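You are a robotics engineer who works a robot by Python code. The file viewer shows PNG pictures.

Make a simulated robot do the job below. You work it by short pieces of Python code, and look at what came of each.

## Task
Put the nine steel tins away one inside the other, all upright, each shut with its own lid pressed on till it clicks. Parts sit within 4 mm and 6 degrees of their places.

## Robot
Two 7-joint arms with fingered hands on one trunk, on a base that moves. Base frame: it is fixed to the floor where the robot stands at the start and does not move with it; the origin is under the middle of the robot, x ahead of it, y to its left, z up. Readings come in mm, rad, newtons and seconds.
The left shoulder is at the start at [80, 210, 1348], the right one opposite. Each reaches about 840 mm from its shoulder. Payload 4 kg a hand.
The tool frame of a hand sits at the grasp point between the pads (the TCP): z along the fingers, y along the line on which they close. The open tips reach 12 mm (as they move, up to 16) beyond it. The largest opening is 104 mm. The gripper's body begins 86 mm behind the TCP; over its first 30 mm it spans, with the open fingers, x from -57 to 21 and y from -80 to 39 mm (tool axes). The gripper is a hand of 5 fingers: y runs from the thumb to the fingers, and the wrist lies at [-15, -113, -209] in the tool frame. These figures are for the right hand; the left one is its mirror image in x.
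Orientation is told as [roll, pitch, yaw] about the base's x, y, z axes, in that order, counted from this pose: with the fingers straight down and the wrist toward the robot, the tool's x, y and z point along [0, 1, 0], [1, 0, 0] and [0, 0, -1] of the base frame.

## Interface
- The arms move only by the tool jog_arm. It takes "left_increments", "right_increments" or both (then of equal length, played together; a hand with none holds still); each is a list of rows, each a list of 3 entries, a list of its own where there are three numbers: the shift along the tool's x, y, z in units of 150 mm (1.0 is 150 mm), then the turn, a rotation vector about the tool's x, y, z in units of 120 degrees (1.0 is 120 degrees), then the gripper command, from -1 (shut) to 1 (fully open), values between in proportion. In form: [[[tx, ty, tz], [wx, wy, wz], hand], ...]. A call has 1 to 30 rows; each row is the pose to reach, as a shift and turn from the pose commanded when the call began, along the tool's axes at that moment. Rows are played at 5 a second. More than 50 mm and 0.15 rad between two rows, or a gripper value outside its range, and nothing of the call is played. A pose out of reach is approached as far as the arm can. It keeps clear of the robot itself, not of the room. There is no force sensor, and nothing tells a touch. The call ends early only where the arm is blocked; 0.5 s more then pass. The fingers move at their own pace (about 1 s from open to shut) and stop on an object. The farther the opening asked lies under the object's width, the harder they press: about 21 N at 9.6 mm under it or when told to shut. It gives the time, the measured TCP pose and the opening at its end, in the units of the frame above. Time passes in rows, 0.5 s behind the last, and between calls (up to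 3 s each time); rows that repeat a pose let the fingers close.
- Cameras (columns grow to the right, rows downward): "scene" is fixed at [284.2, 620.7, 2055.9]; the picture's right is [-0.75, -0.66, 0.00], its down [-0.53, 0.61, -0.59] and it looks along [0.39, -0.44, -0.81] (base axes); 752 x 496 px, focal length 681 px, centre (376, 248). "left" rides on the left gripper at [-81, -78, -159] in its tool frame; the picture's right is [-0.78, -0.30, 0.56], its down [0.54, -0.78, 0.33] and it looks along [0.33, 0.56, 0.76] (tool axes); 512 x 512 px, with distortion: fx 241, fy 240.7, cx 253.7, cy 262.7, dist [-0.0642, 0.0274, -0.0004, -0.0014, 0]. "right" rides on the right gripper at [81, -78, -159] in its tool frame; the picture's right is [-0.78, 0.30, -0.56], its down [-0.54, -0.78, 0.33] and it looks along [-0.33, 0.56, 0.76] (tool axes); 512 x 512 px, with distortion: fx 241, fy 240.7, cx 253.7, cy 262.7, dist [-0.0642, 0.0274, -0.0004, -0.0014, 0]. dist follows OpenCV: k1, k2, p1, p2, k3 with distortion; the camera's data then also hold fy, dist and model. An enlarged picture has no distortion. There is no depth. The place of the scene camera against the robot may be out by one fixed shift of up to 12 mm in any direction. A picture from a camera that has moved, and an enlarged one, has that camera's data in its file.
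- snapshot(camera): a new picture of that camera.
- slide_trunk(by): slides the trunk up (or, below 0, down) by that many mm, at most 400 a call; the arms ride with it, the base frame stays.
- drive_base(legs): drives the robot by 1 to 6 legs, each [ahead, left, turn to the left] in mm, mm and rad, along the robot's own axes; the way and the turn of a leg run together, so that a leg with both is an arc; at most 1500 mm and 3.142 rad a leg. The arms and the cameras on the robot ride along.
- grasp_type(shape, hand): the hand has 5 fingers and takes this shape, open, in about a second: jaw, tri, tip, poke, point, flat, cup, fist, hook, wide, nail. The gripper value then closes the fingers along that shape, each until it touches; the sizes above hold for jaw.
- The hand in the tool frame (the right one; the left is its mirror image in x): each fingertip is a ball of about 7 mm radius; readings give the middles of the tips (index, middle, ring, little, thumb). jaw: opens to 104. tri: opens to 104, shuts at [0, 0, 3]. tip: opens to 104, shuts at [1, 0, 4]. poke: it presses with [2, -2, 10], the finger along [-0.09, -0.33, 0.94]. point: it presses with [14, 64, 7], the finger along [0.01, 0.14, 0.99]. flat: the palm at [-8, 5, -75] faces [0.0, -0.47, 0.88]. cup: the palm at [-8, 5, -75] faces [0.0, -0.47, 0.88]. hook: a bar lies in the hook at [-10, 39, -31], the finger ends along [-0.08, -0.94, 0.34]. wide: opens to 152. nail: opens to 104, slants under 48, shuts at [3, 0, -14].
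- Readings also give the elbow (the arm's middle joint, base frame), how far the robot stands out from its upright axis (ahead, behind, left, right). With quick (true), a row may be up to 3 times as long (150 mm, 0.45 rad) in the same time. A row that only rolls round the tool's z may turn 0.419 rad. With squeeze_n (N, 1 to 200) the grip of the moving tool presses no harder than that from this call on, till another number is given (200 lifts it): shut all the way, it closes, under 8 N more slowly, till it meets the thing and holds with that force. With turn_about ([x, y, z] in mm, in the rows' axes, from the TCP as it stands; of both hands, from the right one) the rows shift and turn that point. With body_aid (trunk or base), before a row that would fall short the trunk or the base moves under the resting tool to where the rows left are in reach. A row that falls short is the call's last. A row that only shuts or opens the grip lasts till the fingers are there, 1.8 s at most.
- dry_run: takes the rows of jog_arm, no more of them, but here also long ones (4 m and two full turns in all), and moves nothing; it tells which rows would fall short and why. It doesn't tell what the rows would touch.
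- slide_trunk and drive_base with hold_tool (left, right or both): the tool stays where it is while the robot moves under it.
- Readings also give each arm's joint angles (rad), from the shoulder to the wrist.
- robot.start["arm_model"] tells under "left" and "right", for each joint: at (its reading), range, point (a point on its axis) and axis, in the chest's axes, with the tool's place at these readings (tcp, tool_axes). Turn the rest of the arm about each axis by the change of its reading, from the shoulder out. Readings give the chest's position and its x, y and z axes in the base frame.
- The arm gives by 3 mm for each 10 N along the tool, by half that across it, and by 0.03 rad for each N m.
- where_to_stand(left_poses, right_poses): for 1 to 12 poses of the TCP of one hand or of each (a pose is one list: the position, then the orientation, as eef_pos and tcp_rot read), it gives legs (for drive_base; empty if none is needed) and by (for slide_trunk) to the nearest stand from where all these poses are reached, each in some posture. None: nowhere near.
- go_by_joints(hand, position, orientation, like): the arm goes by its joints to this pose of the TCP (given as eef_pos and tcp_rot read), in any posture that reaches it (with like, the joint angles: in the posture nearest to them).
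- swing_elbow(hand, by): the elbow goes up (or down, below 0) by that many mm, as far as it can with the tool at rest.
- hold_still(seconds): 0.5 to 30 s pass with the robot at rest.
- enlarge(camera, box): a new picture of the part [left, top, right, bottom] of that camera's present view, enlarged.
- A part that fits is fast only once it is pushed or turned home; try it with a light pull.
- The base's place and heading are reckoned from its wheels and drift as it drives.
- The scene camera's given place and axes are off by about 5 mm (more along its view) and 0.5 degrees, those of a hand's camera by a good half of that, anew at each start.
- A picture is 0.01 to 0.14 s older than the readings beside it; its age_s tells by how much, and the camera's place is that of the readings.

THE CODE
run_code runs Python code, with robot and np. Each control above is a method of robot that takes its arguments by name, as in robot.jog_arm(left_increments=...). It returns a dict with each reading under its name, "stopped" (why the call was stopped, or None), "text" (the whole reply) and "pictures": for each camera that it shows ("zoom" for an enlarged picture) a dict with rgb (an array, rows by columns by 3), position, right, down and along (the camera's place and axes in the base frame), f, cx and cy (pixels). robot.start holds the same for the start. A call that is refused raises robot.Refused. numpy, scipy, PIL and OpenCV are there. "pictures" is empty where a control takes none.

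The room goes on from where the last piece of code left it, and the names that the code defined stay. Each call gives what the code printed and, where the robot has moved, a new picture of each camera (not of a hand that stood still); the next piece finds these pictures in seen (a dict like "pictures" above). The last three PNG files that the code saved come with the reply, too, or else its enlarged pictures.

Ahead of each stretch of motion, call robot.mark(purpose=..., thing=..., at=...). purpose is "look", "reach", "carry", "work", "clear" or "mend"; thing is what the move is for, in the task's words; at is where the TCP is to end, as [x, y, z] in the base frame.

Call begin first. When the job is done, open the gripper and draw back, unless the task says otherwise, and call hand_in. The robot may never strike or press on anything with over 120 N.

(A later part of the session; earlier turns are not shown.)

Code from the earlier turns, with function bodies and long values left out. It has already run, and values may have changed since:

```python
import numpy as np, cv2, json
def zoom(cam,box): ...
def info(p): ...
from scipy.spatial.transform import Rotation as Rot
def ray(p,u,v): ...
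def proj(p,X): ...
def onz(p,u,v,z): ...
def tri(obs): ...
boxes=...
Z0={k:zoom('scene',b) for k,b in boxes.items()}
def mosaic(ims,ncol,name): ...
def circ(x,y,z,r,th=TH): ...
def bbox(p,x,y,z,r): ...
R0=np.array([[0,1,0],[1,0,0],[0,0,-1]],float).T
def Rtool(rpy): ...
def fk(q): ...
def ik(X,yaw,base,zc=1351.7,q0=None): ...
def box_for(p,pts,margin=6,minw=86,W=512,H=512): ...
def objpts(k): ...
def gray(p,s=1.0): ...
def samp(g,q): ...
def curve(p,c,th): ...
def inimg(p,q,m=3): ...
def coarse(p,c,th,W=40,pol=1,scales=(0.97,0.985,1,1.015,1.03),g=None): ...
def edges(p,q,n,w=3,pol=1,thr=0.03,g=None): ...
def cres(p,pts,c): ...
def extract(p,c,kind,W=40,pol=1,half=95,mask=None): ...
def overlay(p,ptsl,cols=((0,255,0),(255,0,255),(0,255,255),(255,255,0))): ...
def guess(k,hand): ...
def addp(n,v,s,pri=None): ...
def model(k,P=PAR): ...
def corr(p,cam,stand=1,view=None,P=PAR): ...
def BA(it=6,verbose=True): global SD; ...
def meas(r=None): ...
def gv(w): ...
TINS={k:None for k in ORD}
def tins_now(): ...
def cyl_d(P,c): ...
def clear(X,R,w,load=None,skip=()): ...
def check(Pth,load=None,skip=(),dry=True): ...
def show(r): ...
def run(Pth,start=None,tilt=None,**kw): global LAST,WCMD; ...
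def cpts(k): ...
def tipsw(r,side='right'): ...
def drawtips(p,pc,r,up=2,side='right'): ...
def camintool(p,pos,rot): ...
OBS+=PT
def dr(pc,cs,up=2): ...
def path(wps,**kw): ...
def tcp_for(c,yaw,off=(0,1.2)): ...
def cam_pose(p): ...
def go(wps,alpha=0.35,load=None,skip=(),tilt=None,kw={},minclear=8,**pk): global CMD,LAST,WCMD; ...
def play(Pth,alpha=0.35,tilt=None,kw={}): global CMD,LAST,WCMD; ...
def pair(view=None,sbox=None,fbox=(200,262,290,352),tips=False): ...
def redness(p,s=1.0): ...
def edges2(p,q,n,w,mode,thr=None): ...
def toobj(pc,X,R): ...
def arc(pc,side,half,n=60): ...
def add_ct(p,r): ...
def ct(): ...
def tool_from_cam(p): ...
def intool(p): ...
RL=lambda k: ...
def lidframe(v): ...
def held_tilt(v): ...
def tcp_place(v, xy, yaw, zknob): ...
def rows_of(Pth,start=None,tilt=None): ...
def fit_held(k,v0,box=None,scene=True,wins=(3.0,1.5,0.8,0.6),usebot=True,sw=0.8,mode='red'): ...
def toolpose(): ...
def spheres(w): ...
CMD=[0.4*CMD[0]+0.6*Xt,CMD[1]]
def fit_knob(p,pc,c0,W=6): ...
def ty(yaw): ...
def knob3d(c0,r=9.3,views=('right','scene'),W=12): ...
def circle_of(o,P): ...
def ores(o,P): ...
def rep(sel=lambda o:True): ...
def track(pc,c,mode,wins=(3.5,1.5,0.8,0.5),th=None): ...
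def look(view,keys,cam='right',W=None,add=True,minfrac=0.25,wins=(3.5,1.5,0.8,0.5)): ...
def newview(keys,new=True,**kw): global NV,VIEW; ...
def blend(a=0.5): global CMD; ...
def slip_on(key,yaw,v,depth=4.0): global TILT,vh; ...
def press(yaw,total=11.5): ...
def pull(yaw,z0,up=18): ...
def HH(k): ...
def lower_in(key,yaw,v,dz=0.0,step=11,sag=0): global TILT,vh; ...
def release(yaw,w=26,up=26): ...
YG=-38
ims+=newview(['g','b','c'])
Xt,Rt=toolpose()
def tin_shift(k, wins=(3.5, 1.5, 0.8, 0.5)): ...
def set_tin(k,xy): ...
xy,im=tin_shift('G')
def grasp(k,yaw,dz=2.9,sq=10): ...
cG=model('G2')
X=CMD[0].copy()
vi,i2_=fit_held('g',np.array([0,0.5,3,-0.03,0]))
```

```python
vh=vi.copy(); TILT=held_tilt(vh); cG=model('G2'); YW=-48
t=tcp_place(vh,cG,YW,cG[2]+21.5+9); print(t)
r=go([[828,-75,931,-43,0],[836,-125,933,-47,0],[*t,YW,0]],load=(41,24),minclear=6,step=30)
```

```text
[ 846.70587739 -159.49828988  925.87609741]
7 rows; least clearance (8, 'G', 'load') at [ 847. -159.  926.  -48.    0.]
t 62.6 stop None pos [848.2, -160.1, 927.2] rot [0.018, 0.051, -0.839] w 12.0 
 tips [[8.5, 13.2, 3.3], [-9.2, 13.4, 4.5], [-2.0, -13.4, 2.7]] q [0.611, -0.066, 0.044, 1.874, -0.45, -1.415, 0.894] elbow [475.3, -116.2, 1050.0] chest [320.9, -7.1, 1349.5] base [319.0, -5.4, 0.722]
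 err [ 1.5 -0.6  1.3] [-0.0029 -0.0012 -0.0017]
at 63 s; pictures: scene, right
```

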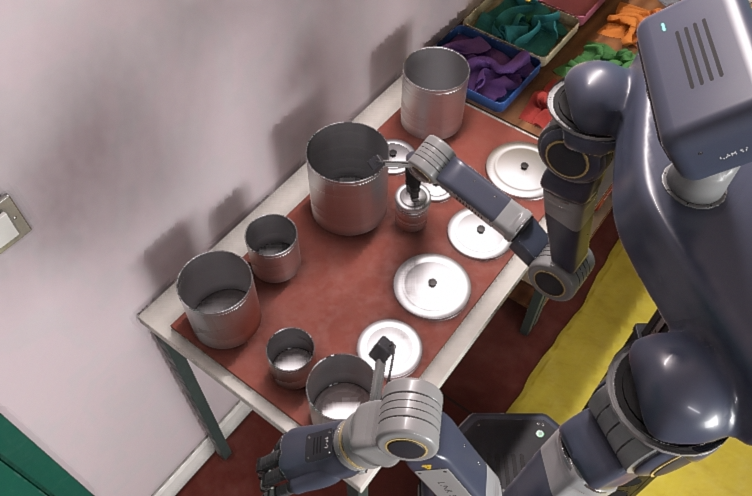

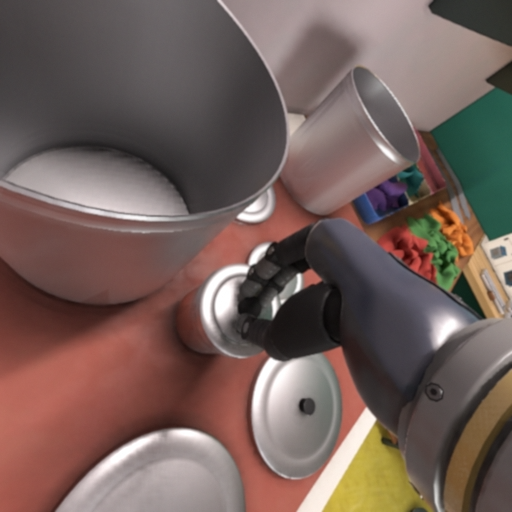

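```python
ims=newview(['b','c','f'])
vi,i2_=fit_held('g',vh); print(model('G2'))
f1,s1=pair(fbox=(170,242,310,382))
```

```text
r21 b 73 shift [1.5 0.2] OK
  r21 c 136 shift [0.6 0.5] OK
  r21 f 53 shift [-0.7  0.8] OK
r21b:0.47mm r21c:0.17mm r21f:0.09mm
r21 [-0.9734  0.6486  1.1272 -0.0004 -0.0012  0.0041] tool [ 846.8 -159.4  926.2] read [848.2, -160.1, 927.2] cmd [ 847.2 -159.7  926.3] knob z 851.04
  inliers 95 of 96 rms 0.11
  inliers 85 of 96 rms 0.12
knob top in tool [-0.41  1.77  2.51] tilt deg [-4.82 -0.32] scene shift [-0.   1.  -0.1] | world skirt centre [ 848.28 -161.24  902.16] axis deg [-1.8  1.1]
[ 848.60352097 -160.62418298  893.58210476   34.88393712]
at 63 s; pictures: m1.png
```

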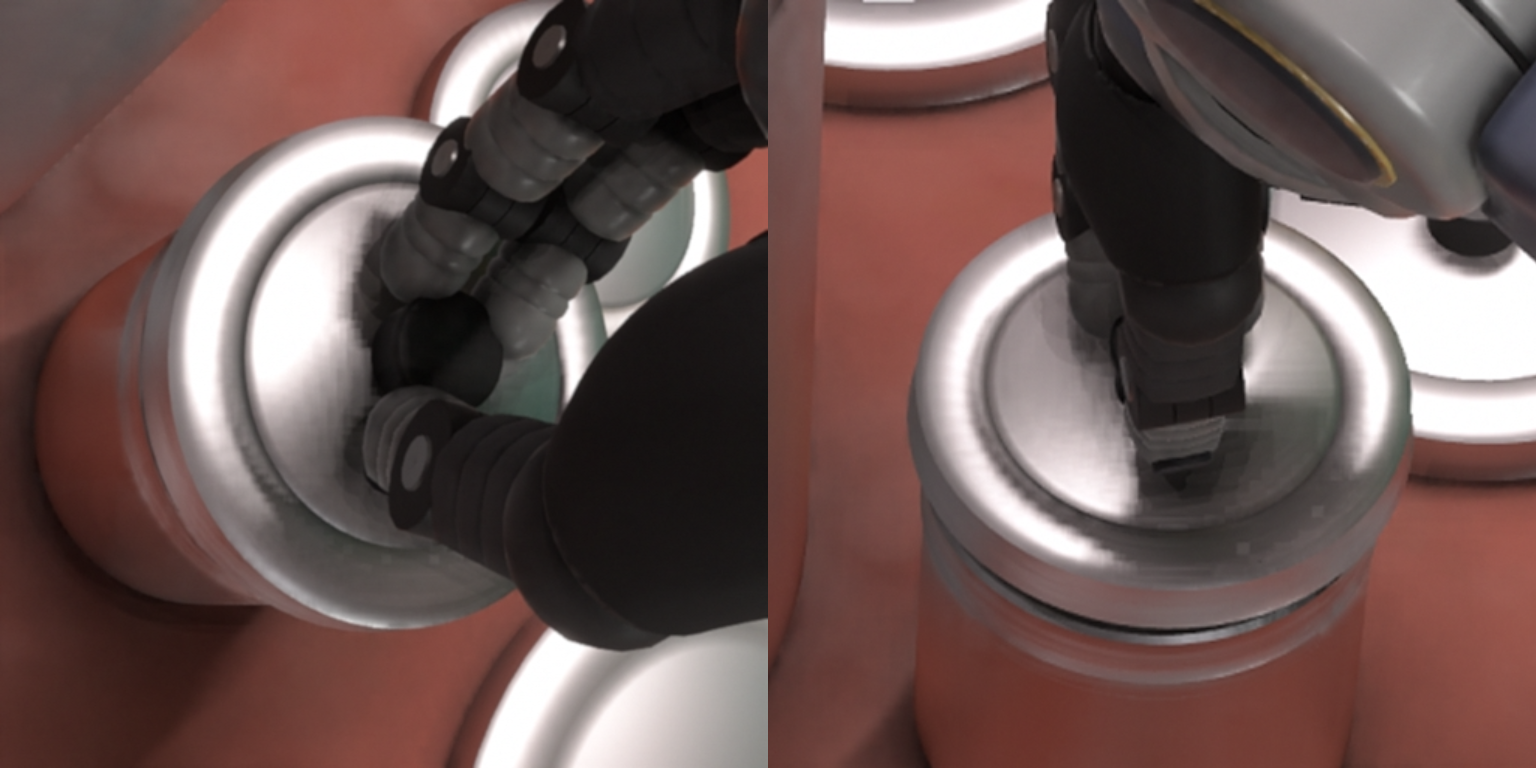

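```python
r=slip_on('G2',YW,vi)
```

```text
target [ 847.9 -159.2  917.7] from [ 846.9 -159.5  926.3]
t 64.1 stop None pos [848.7, -159.6, 914.6] rot [0.005, 0.083, -0.841] w 12.0 
 tips [[8.5, 13.2, 3.3], [-9.2, 13.4, 4.5], [-2.0, -13.4, 2.7]] q [0.616, -0.052, 0.052, 1.833, -0.429, -1.41, 0.887] elbow [478.5, -115.3, 1050.3] chest [320.9, -7.1, 1349.5] base [319.0, -5.4, 0.722]
 err [ 0.8 -0.4  0.9] [-0.0012 -0.0004 -0.0034]
at 64 s; pictures: scene, right
```

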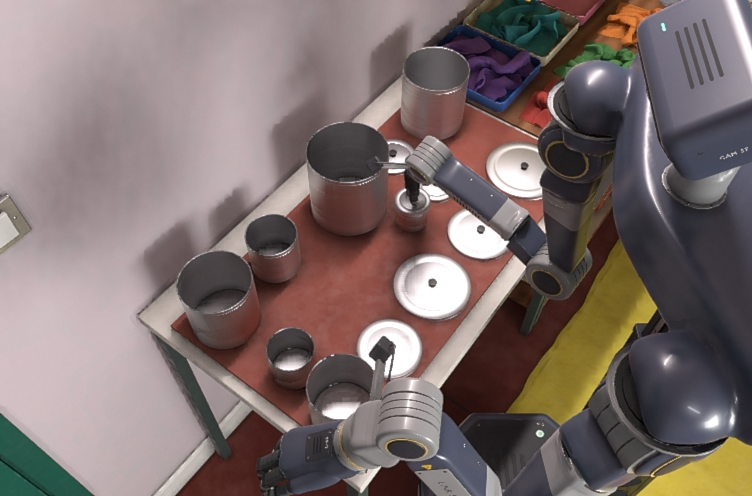

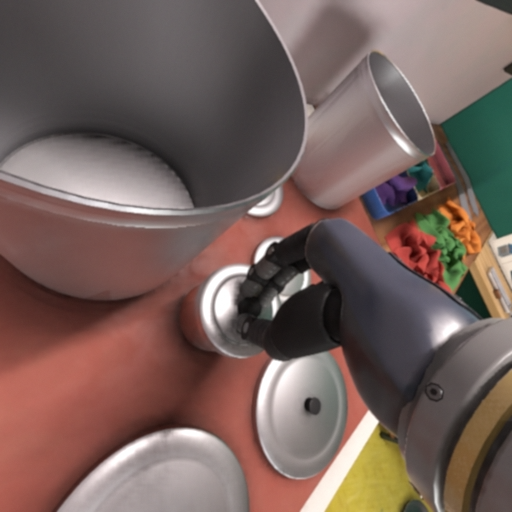

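```python
ims=newview(['b','c','f'])
vi,i2_=fit_held('g',vh); print(model('G2'))
f1,s1=pair(fbox=(170,242,310,382))
```

```text
r22 b 73 shift [0.5 0.5] OK
  r22 c 140 shift [-1.3  0.3] OK
  r22 f 62 shift [-0.8 -0.3] OK
r22b:0.41mm r22c:0.16mm r22f:0.08mm
r22 [-0.5549  0.0102 -0.2993  0.0003 -0.0014  0.0044] tool [ 847.7 -159.3  914.5] read [848.7, -159.6, 914.6] cmd [ 847.9 -159.2  913.7] knob z 851.03
  inliers 105 of 108 rms 0.12
  inliers 87 of 102 rms 0.12
knob top in tool [-0.48  1.72  2.57] tilt deg [-4.79 -0.34] scene shift [ 0.1  0.6 -0.2] | world skirt centre [ 848.39 -160.83  890.27] axis deg [-0.1  0.1]
[ 848.60352097 -160.62418298  893.57898825   34.87959117]
at 64 s; pictures: m1.png
```

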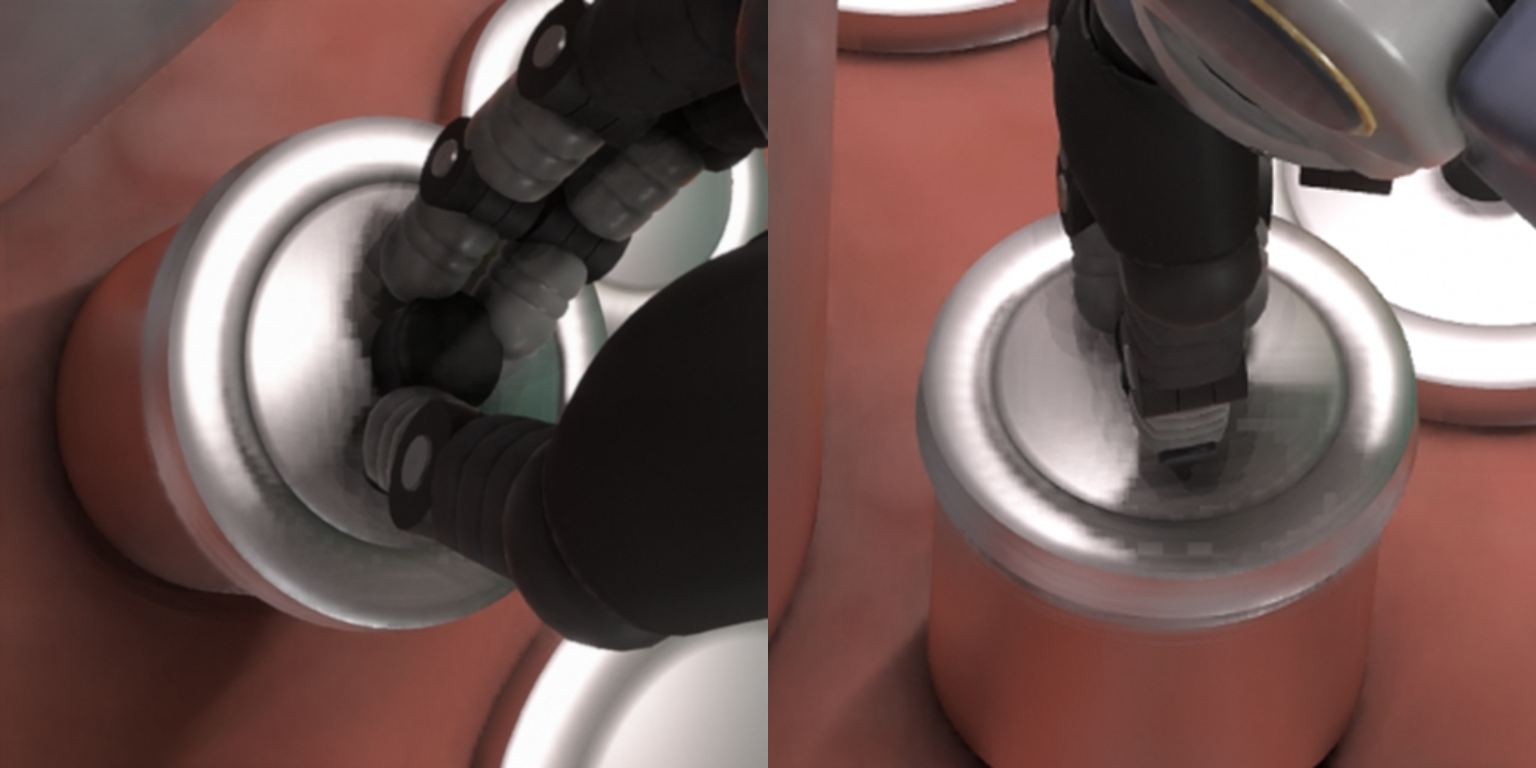

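```python
r=press(YW,12.5)
```

```text
t 65.8 stop None pos [849.6, -159.8, 908.9] rot [0.01, 0.066, -0.839] w 13.1 
 tips [[8.1, 11.1, 4.0], [-9.0, 11.6, 3.0], [-1.2, -14.4, 3.1]] q [0.614, -0.056, 0.052, 1.812, -0.44, -1.381, 0.901] elbow [477.9, -117.4, 1049.1] chest [319.7, -7.5, 1349.4] base [319.0, -5.4, 0.722]
 err [ 1.7 -0.6  7.7] [-0.0105 -0.0154 -0.0018]
at 66 s; pictures: scene, right
```

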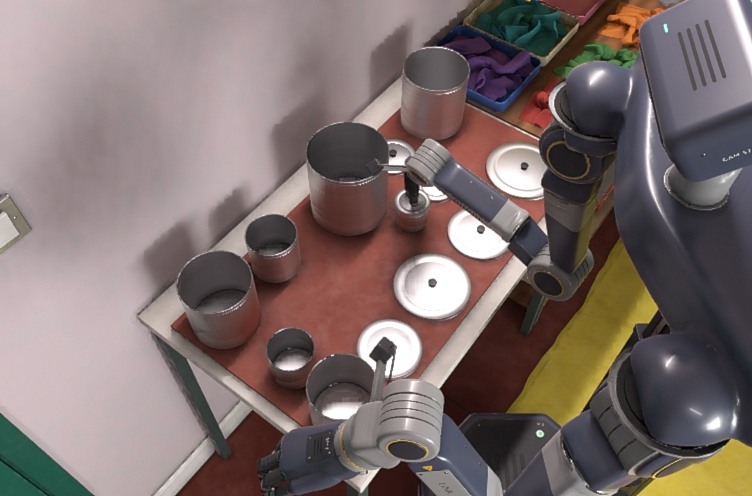

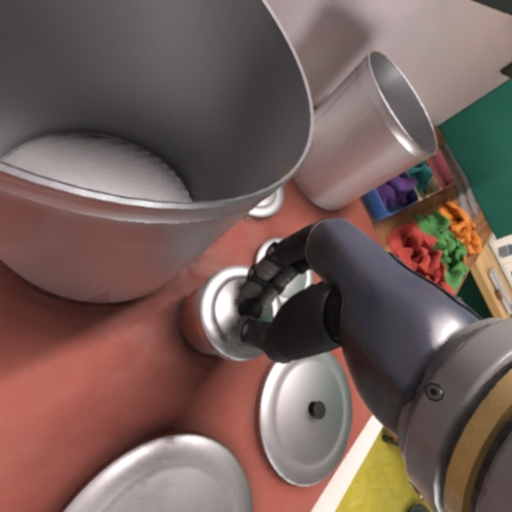

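```python
ims=newview(['c','f'])
vi,i2_=fit_held('g',vi); print(model('G2'))
r=pull(YW,toolpose()[0][2])
f1,s1=pair(fbox=(170,242,310,382))
```

```text
r23 c 143 shift [-0.7 -0.3] OK
  r23 f 58 shift [-0.3 -0.9] OK
r23c:0.15mm r23f:0.08mm
r23 [ 0.1464  0.265  -0.483   0.0001  0.0007  0.0017] tool [ 850.1 -160.7  909. ] read [849.6, -159.8, 908.9] cmd [ 847.9 -159.2  901.2] knob z 851.03
  inliers 105 of 107 rms 0.09
  inliers 94 of 109 rms 0.1
knob top in tool [-0.84  0.16  1.1 ] tilt deg [-3.11 -0.55] scene shift [-0.   0.2  0.1] | world skirt centre [ 849.29 -161.1   886.36] axis deg [ 0.6 -0.7]
[ 848.60352097 -160.62418298  893.57940834   34.87999709]
t 67.2 stop None pos [848.2, -160.2, 926.4] rot [0.005, 0.08, -0.84] w 11.4 
 tips [[8.5, 13.2, 4.1], [-8.8, 12.7, 4.4], [1.4, -12.4, 2.6]] q [0.614, -0.04, 0.056, 1.868, -0.428, -1.454, 0.864] elbow [482.4, -113.9, 1048.2] chest [320.3, -6.6, 1350.4] base [319.1, -5.4, 0.722]
 err [ 0.3 -1.  -0.6] [-0.0034 -0.0024 -0.0024]
at 67 s; pictures: scene, right, m1.png
```

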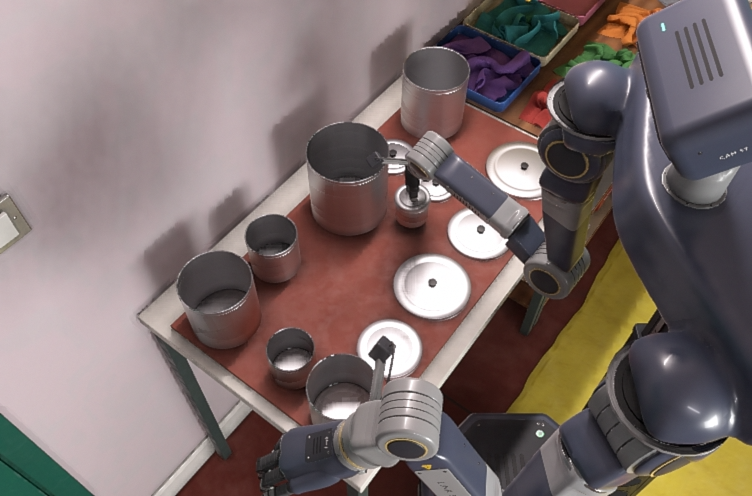

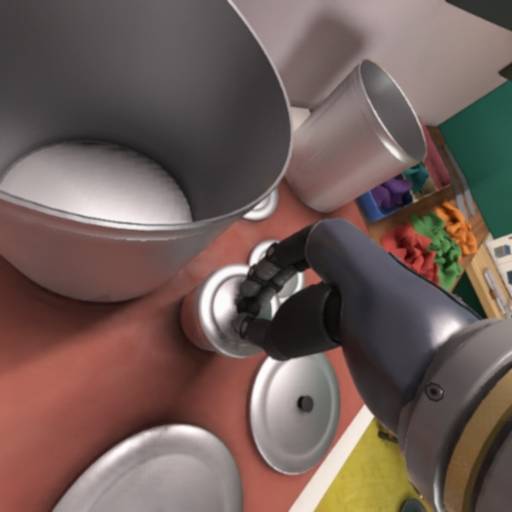

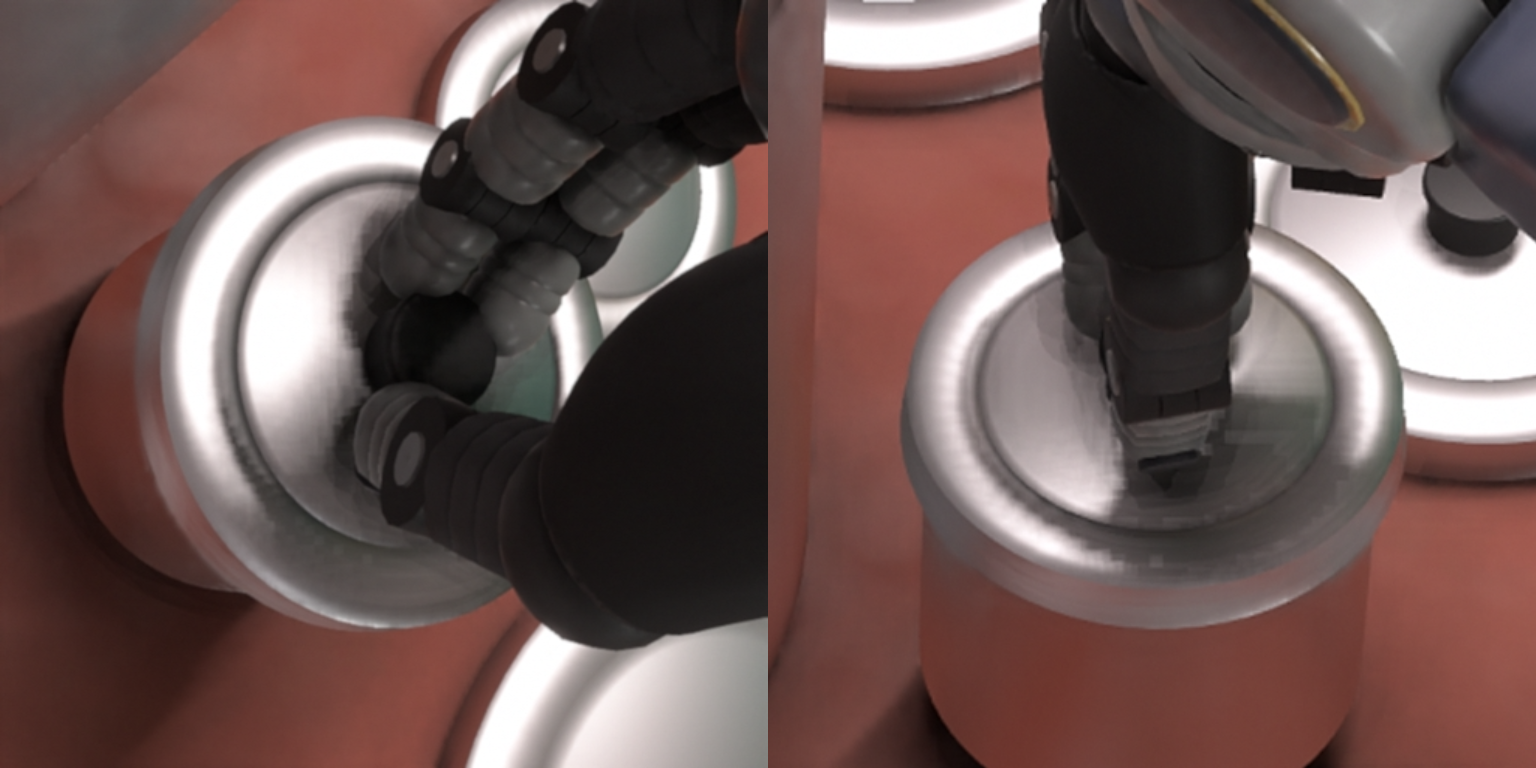

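```python
VIEW=None
vi,i2_=fit_held('g',vi); vh=vi.copy(); TILT=held_tilt(vh); mosaic(i2_,2,'m2.png')
del TINS['G']; YW=25
cF=model('F'); print(cF,HH('G'))
t=tcp_place(vh,cF,YW,cF[2]+HH('G')+13); print(t)
robot.mark(purpose='carry',thing='third tin, shut',at=[float(t[0]),float(t[1]),914])
r=go([[825,-125,952,-40,0],[795,40,1000,-8,0],[t[0]+1,t[1]-80,t[2]+8,YW-6,0],[*t,YW,0]],load=(41,81),step=38)
```

```text
inliers 98 of 98 rms 0.12
  inliers 79 of 93 rms 0.12
knob top in tool [0.42 1.65 3.19] tilt deg [-4.59 -1.11] scene shift [1.4 0.6 0.1] | world skirt centre [ 847.7  -161.02  902.01] axis deg [0.7 0.4]
[781.66939164 275.18692715 912.61969673  43.40288863] 78.40153129754344
[ 780.61552122  274.16161986 1007.32559175]
15 rows; least clearance (14, 'F', 'load') at [ 781.  274. 1007.   25.    0.]
t 70.8 stop None pos [780.7, 274.6, 1007.1] rot [0.022, 0.077, 0.438] w 11.7 
 tips [[8.5, 13.2, 4.1], [-9.3, 13.3, 4.1], [-0.2, -13.1, 3.3]] q [0.014, 0.503, -0.483, 1.58, -0.14, -1.592, 0.728] elbow [615.7, -37.8, 1078.5] chest [321.6, -7.7, 1350.8] base [319.0, -5.4, 0.722]
 err [ 0.1  0.4 -0.2] [ 0.0037 -0.0017  0.0007]
at 71 s; pictures: scene, right, m2.png
```

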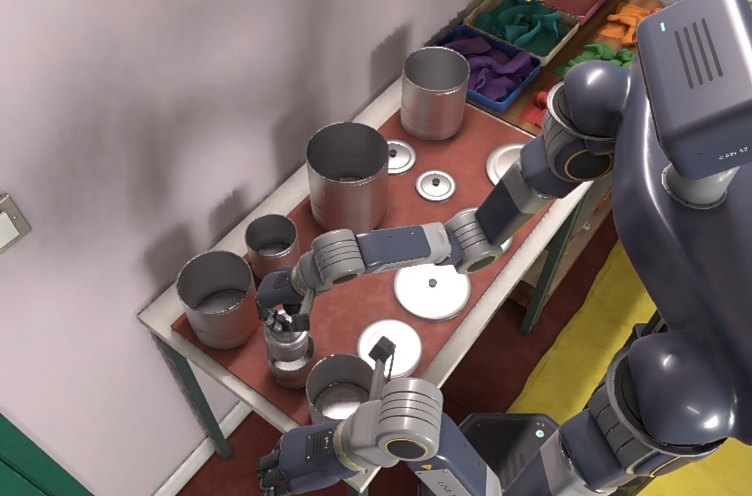

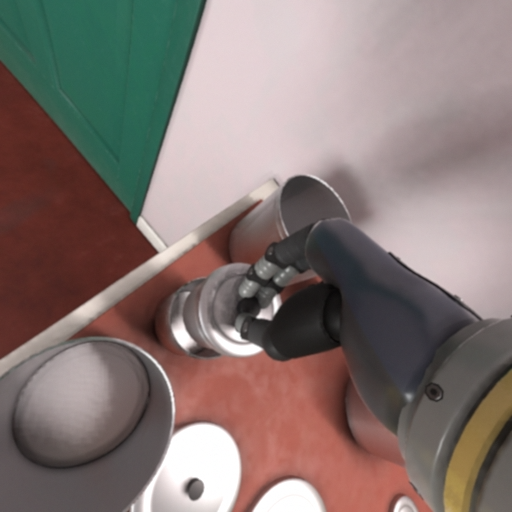

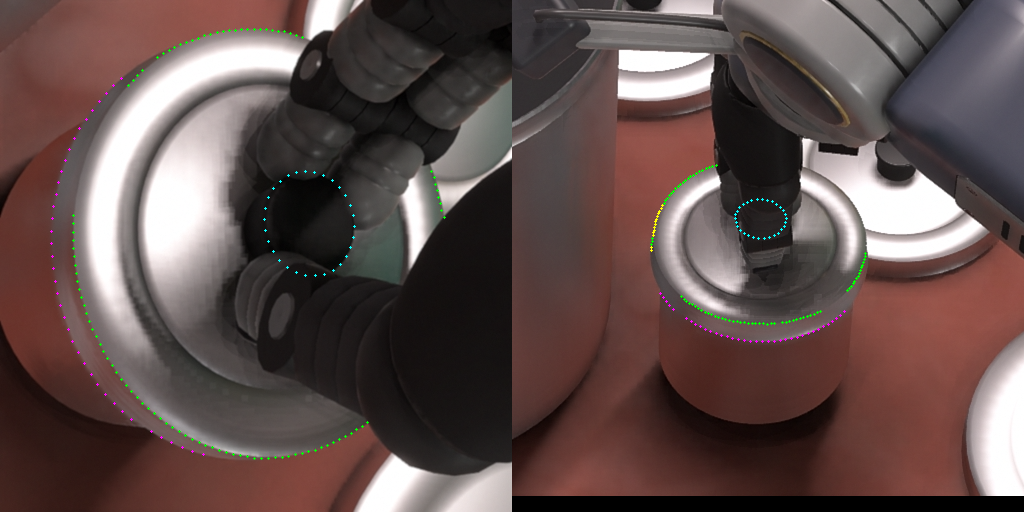

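```python
ims=newview(['F','D','d','C'])
vi,i2_=fit_held('g',vh); print(model('F'))
mosaic(ims+i2_,3,'m2.png')
```

```text
r24 F 53 shift [0.1 0.2] OK
  r24 D 54 shift [ 0.2 -0.8] OK
  r24 d 76 shift [0. 0.] OK
  r24 C 99 shift [-0.4 -1.6] OK
r24F:0.29mm r24D:0.31mm r24d:0.24mm r24C:0.25mm
r24 [-0.4942  0.3053  0.3345 -0.0005 -0.0006  0.0021] tool [ 780.1  273.9 1007.4] read [780.7, 274.6, 1007.1] cmd [ 780.6  274.3 1007.2] knob z 851.06
  inliers 88 of 92 rms 0.09
  inliers 60 of 63 rms 0.11
knob top in tool [0.16 1.49 2.91] tilt deg [-7.21 -1.67] scene shift [-0.1  0.1  0.3] | world skirt centre [782.15 274.95 982.96] axis deg [-2.7 -0.8]
[781.78620321 275.34770034 912.37402034  43.50123611]
at 71 s; pictures: m2.png
```

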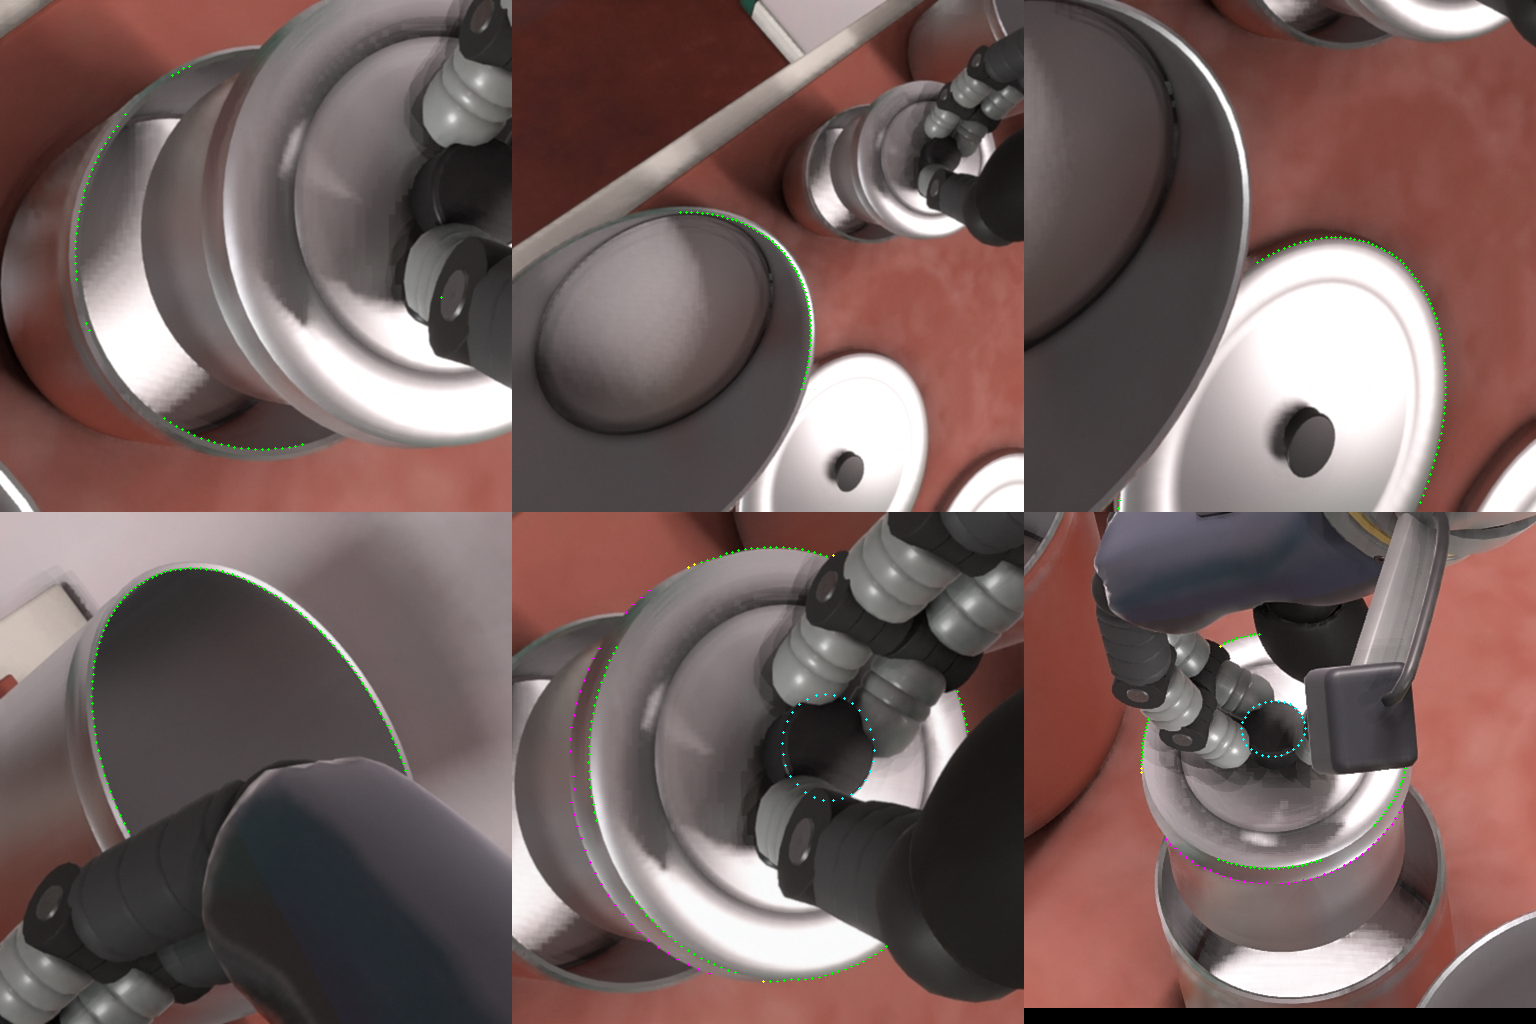

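```python
def lower_in(key,yaw,v,dz=-2.6,step=12):
    global TILT,vh
    vh=v.copy(); TILT=held_tilt(vh); c=model(key); blend(0.5)
    t=tcp_place(vh,c,yaw,c[2]+dz); print('target',t.round(1),'from',CMD[0].round(1))
    X=CMD[0]
    P1=np.array([[*(X[:2]*0.5+t[:2]*0.5),X[2]-2,yaw,0],[t[0],t[1],X[2]-7,yaw,0]])
    P2=path([[*t,yaw,0]],start=(P1[-1,:3],CMD[1]),step=step,ease=(False,True)); P2[:,3]=yaw
    P2=np.r_[P2[:-1],(P2[-2:-1]*0.35+P2[-1:]*0.65),P2[-1:]]
    global TFAST; TFAST=2
    try: return play(np.r_[P1,P2],alpha=0)
    finally: TFAST=None
TFAST=None
def rows_of(Pth,start=None,tilt=None):
    X,R=start or meas(); rows=[]; n=len(Pth); T1=TILT if tilt is None else tilt
    y0=Rot.from_matrix(R@R0.T).as_euler('xyz')[2]; T0=Rtool([0,0,y0]).T@R
    dv=Rot.from_matrix(T0.T@T1).as_rotvec(); m=max(1,min(n,max(TFAST or int(n*0.6),int(np.ceil(np.linalg.norm(dv)/0.03)))))
    for i,(x,y,z,yaw,w) in enumerate(Pth):
        Rt=Rtool([0,0,np.radians(yaw)])@T0@Rot.from_rotvec(dv*min(1,(i+1)/m)).as_matrix()
        rows.append([[float(a) for a in R.T@(np.array([x,y,z])-X)/150],[float(a) for a in Rot.from_matrix(R.T@Rt).as_rotvec()/np.radians(120)],gv(w)])
    return rows
r=lower_in('F',YW,vi)
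```

```text
target [780.9 274.7 912.8] from [ 780.4  274.1 1007.3]
t 73.3 stop None pos [780.2, 275.2, 915.2] rot [0.034, 0.126, 0.441] w 11.7 
 tips [[8.4, 13.1, 3.0], [-9.6, 11.4, 4.3], [-0.2, -13.1, 3.3]] q [0.019, 0.403, -0.473, 1.381, -0.15, -1.332, 0.759] elbow [597.4, -50.9, 1070.5] chest [321.3, -7.8, 1350.9] base [319.0, -5.4, 0.722]
 err [-0.7  0.5  2.4] [0.0041 0.0021 0.0022]
at 73 s; pictures: scene, right
```

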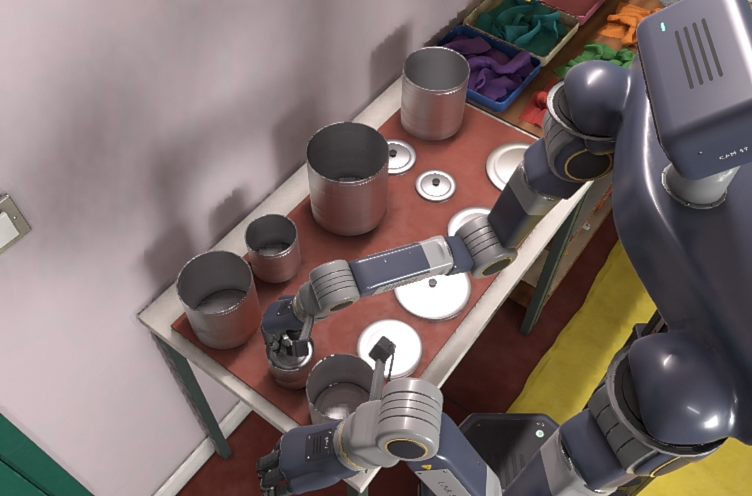

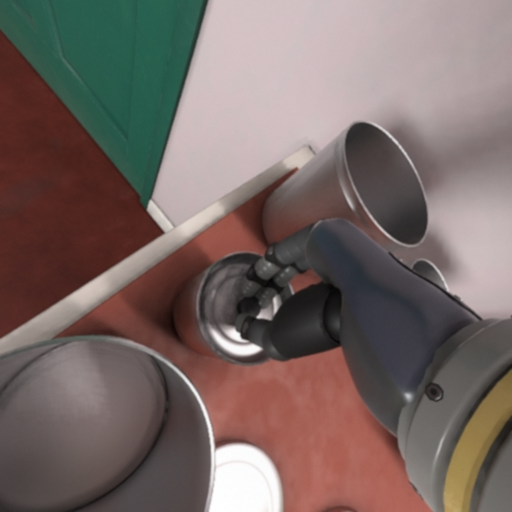

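```python
ims=newview(['D','d','C'])
Xt,Rt=toolpose(); print('knob',Xt+Rt@vh[:3],model('F'))
f1,s1=pair(fbox=(170,242,310,382))
```

```text
r25 D 49 shift [0.5 1. ] OK
  r25 d 53 shift [0.5 1.2] OK
  r25 C 178 shift [0.8 0.3] OK
r25D:0.16mm r25d:0.19mm r25C:0.17mm
r25 [-0.634  -0.5851 -0.1061 -0.0013 -0.0001  0.0014] tool [780.6 274.2 915. ] read [780.2, 275.2, 915.2] cmd [780.9 274.7 912.8] knob z 851.03
knob [781.47220962 274.93229177 911.95199573] [781.89467314 275.39180567 912.34633069  43.50313856]
at 73 s; pictures: m1.png
```

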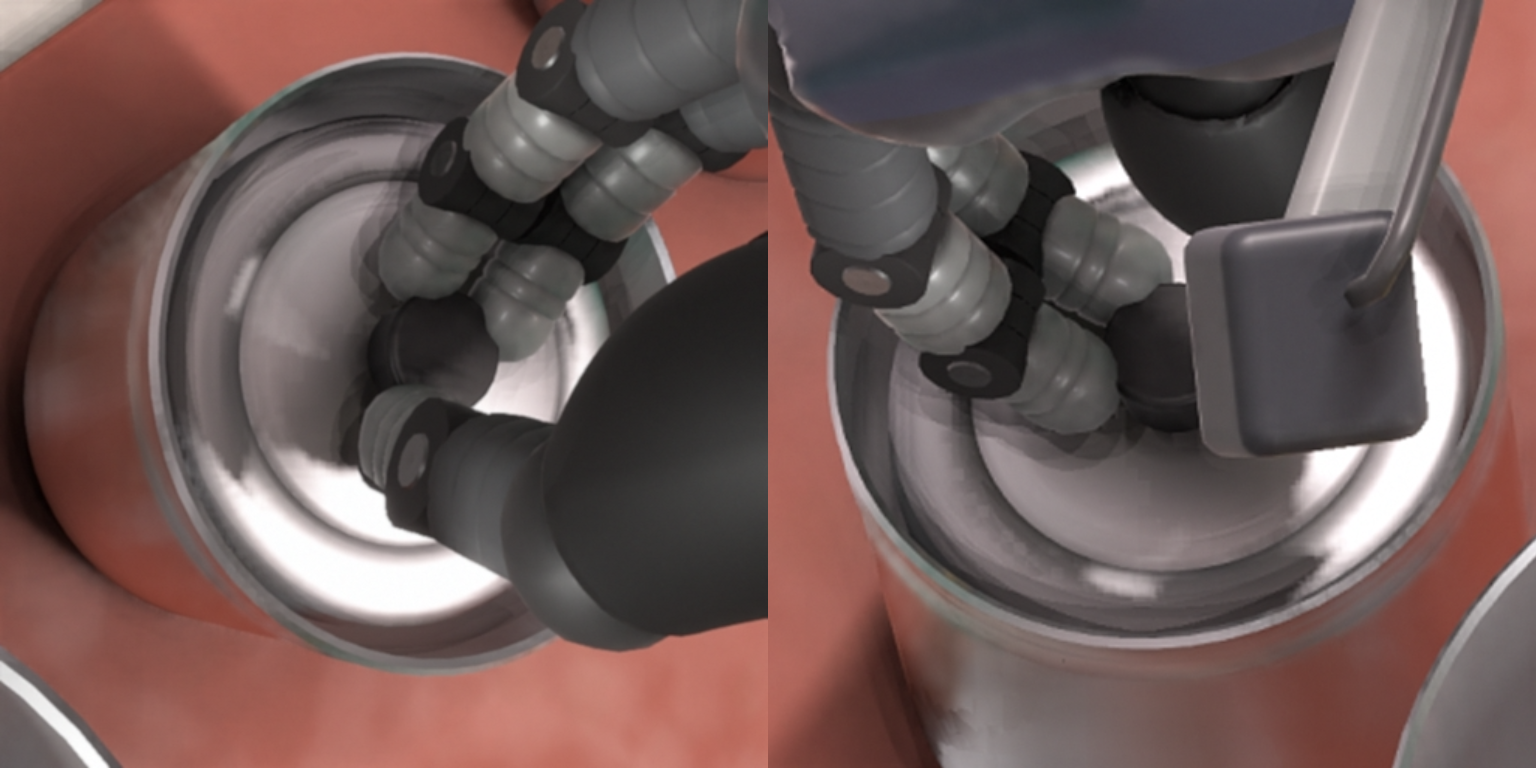

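```python
r=release(YW)
TILT=np.eye(3); YG=-15
g=tcp_for(model('f'),YG,(0,0.3))
robot.mark(purpose='reach',thing='lid of the fourth tin',at=[float(g[0]),float(g[1]),854])
r=go([[785,190,950,20,26],[805,-90,930,-2,26],[g[0]-15,g[1]+40,892,YG+2,26],[g[0],g[1],871,YG,26]])
```

```text
t 74.8 stop None pos [780.1, 274.0, 941.8] rot [0.034, 0.126, 0.441] w 25.5 
 tips [[7.3, 19.8, 4.9], [-8.5, 19.4, 4.0], [-0.3, -20.8, 3.2]] q [0.047, 0.436, -0.51, 1.443, -0.12, -1.419, 0.754] elbow [607.1, -52.8, 1071.0] chest [320.9, -6.7, 1350.9] base [319.0, -5.4, 0.722]
 err [-0.8 -0.7  1.1] [0.0041 0.0021 0.0022]
16 rows; least clearance (18, 'F', 0) at [781. 260. 943.  24.  26.]
t 78.5 stop None pos [867.8, -275.4, 872.3] rot [0.003, 0.005, -0.262] w 25.6 
 tips [[7.3, 19.8, 4.9], [-8.5, 19.4, 4.0], [-0.3, -20.8, 3.2]] q [0.78, 0.003, 0.503, 1.614, 0.215, -1.005, -0.356] elbow [496.8, -101.7, 1047.1] chest [321.6, -8.4, 1348.8] base [319.1, -5.4, 0.722]
 err [-0.1 -1.2  1.3] [ 0.0042  0.0041 -0.0002]
at 78 s; pictures: scene, right
```

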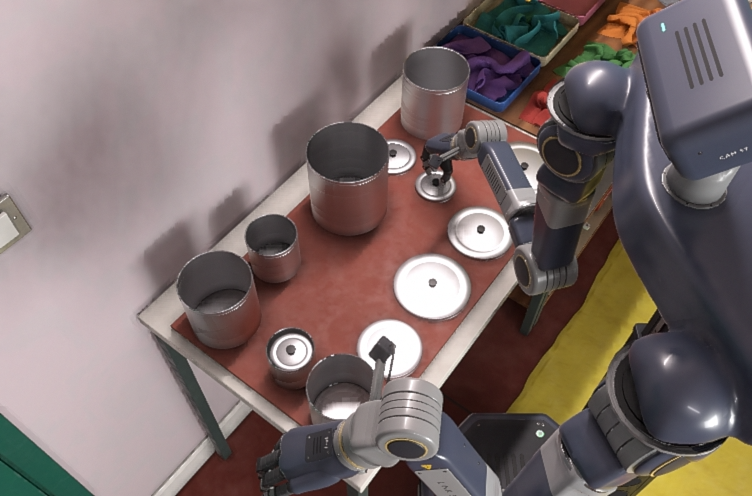

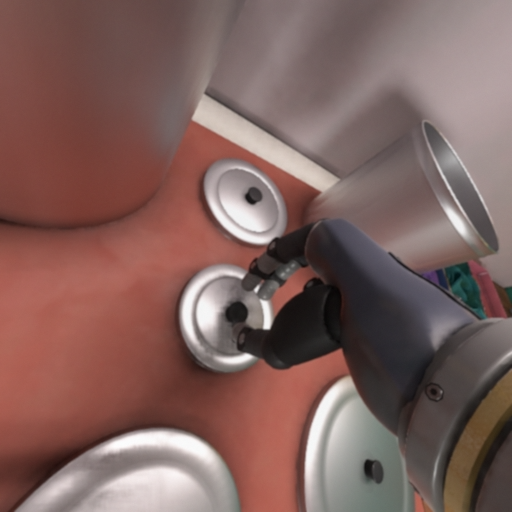

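```python
ims=newview(['f','e','c','a'])
xy,im=tin_shift('F'); set_tin('F',xy)
Xt,Rt=toolpose(); print('knob in tool',Rt.T@(model('f')[:3]-Xt))
mosaic([ims[0],im],2,'m2.png')
```

```text
r26 f 131 shift [-0.7 -0.5] OK
  r26 e 170 shift [-0.5 -0.6] OK
  r26 c 64 shift [-0.1  0. ] OK
  r26 a 52 shift [-0.9 -0.1] OK
r26f:0.14mm r26e:0.10mm r26c:0.32mm r26a:0.22mm
r26 [0.4255 0.1131 0.3939 0.0015 0.0009 0.0019] tool [ 868.2 -274.8  871.7] read [867.8, -275.4, 872.3] cmd [ 867.9 -274.6  871.5] knob z 851.02
F moved [-0.01 -0.03] 127 104
knob in tool [ 0.38145736 -0.02226523 20.63749564]
at 78 s; pictures: m2.png
```

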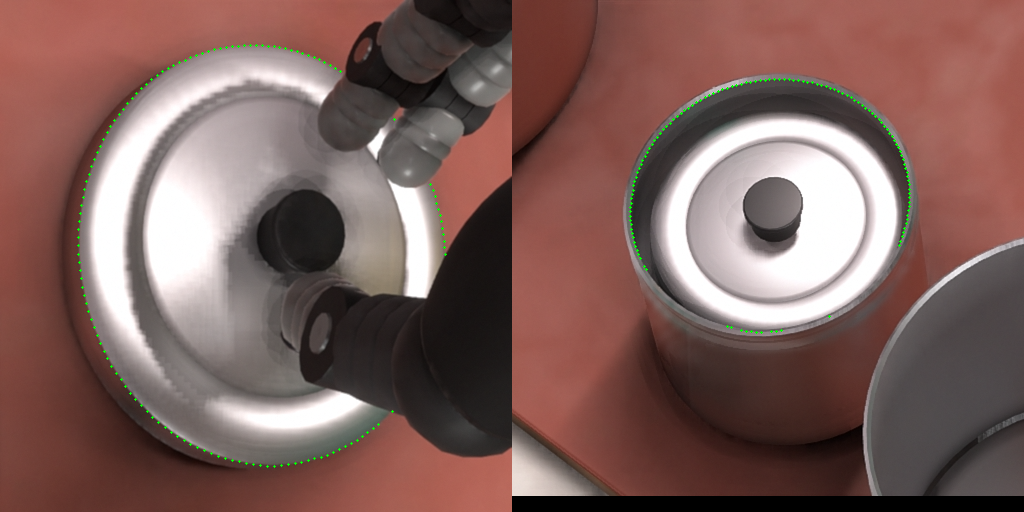

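```python
r=grasp('f',YG)
cF=model('F2'); X=CMD[0].copy()
robot.mark(purpose='carry',thing='lid of the fourth tin',at=[float(cF[0]),float(cF[1]),930])
r=play([[X[0],X[1],858,YG,0],[X[0]-1,X[1]+1,868,YG,0],[X[0]-5,X[1]+5,884,YG,0],[X[0]-14,X[1]+18,900,YG+1,0],[X[0]-22,X[1]+32,908,YG+2,0]],alpha=0.3)
```

```text
t 81.2 stop None pos [868.1, -273.8, 854.8] rot [-0.004, 0.0, -0.26] w 13.2 
 tips [[8.6, 13.0, 4.7], [-8.6, 12.7, 3.0], [0.6, -13.6, 3.1]] q [0.773, -0.01, 0.497, 1.564, 0.218, -0.935, -0.361] elbow [493.3, -105.2, 1048.4] chest [321.4, -8.3, 1348.8] base [319.0, -5.4, 0.722]
 err [0.2 0.4 0.9] [-0.0039  0.001   0.0018]
t 82.7 stop None pos [846.2, -241.9, 908.0] rot [-0.007, 0.0, -0.225] w 13.2 
 tips [[8.2, 12.1, 2.5], [-8.6, 12.7, 3.0], [0.6, -13.6, 3.1]] q [0.73, -0.11, 0.45, 1.824, 0.195, -1.093, -0.25] elbow [466.4, -102.3, 1053.0] chest [321.4, -8.3, 1348.8] base [319.0, -5.4, 0.722]
 err [0.3 0.3 0. ] [-0.0068  0.0016  0.0019]
at 83 s; pictures: scene, right
```

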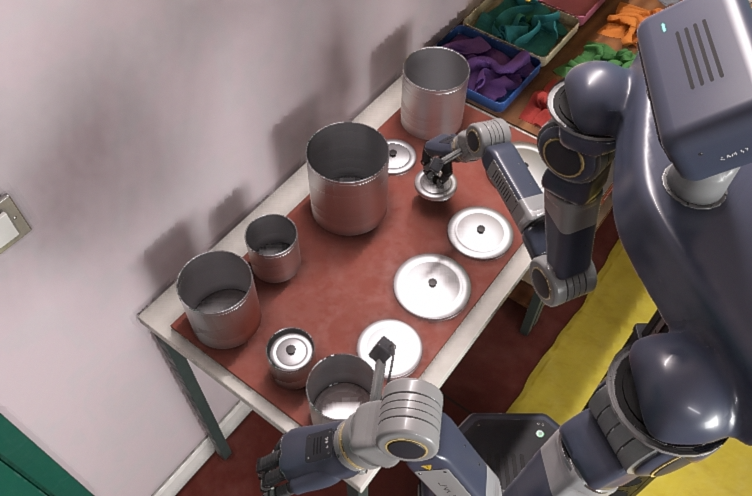

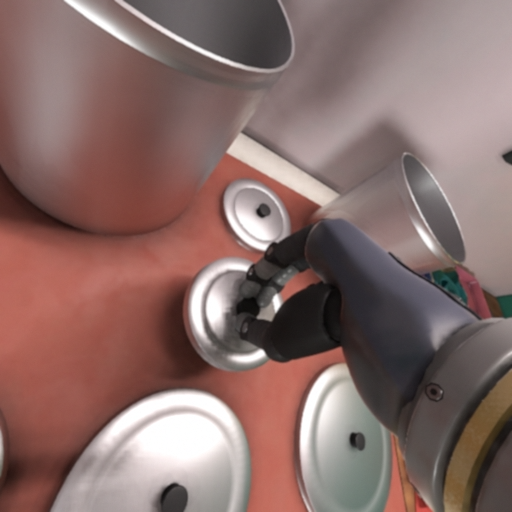

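```python
VIEW=None
vi,i2_=fit_held('f',np.array([0,1,2.5,-0.04,0]))
mosaic(i2_,2,'m2.png')
```

```text
inliers 95 of 104 rms 0.1
  inliers 121 of 121 rms 0.11
knob top in tool [-0.55  1.77  4.44] tilt deg [0.74 0.91] scene shift [0.3 0.2 2. ] | world skirt centre [ 847.53 -243.38  882.78] axis deg [ 0.8 -0.8]
at 83 s; pictures: m2.png
```

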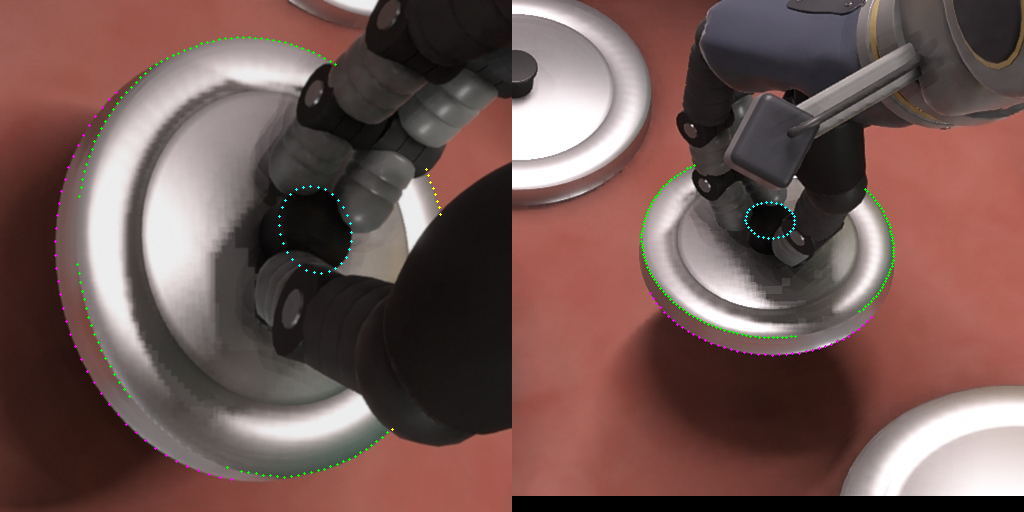

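```python
ims=newview(['e','c','a'])
vi,i2_=fit_held('f',np.array([0,1,3,0,0]),sw=3)
vi2,i3_=fit_held('f',vi,scene=False)
f1,s1=pair(fbox=(205,262,295,352))
```

```text
r27 e 112 shift [ 1.5 -1.7] OK
  r27 c 97 shift [ 1.1 -2.2] OK
  r27 a 65 shift [ 1.3 -3. ] OK
r27e:0.08mm r27c:0.16mm r27a:0.21mm
r27 [-0.8365  0.9181 -0.0542  0.0039 -0.0002 -0.0016] tool [ 845.3 -241.2  908.3] read [846.2, -241.9, 908.0] cmd [ 846.  -242.1  908. ] knob z 851.04
  inliers 96 of 103 rms 0.11
  inliers 111 of 121 rms 0.12
knob top in tool [-0.47  1.77  4.39] tilt deg [0.78 0.9 ] scene shift [-0.   0.4 -0.1] | world skirt centre [ 846.57 -241.73  882.39] axis deg [ 0.8 -1. ]
  inliers 101 of 101 rms 0.07
knob top in tool [-0.5   1.78  4.44] tilt deg [0.39 0.53] scene shift [0. 0. 0.] | world skirt centre [ 846.68 -241.93  882.33] axis deg [ 0.5 -0.5]
at 83 s; pictures: m1.png
```

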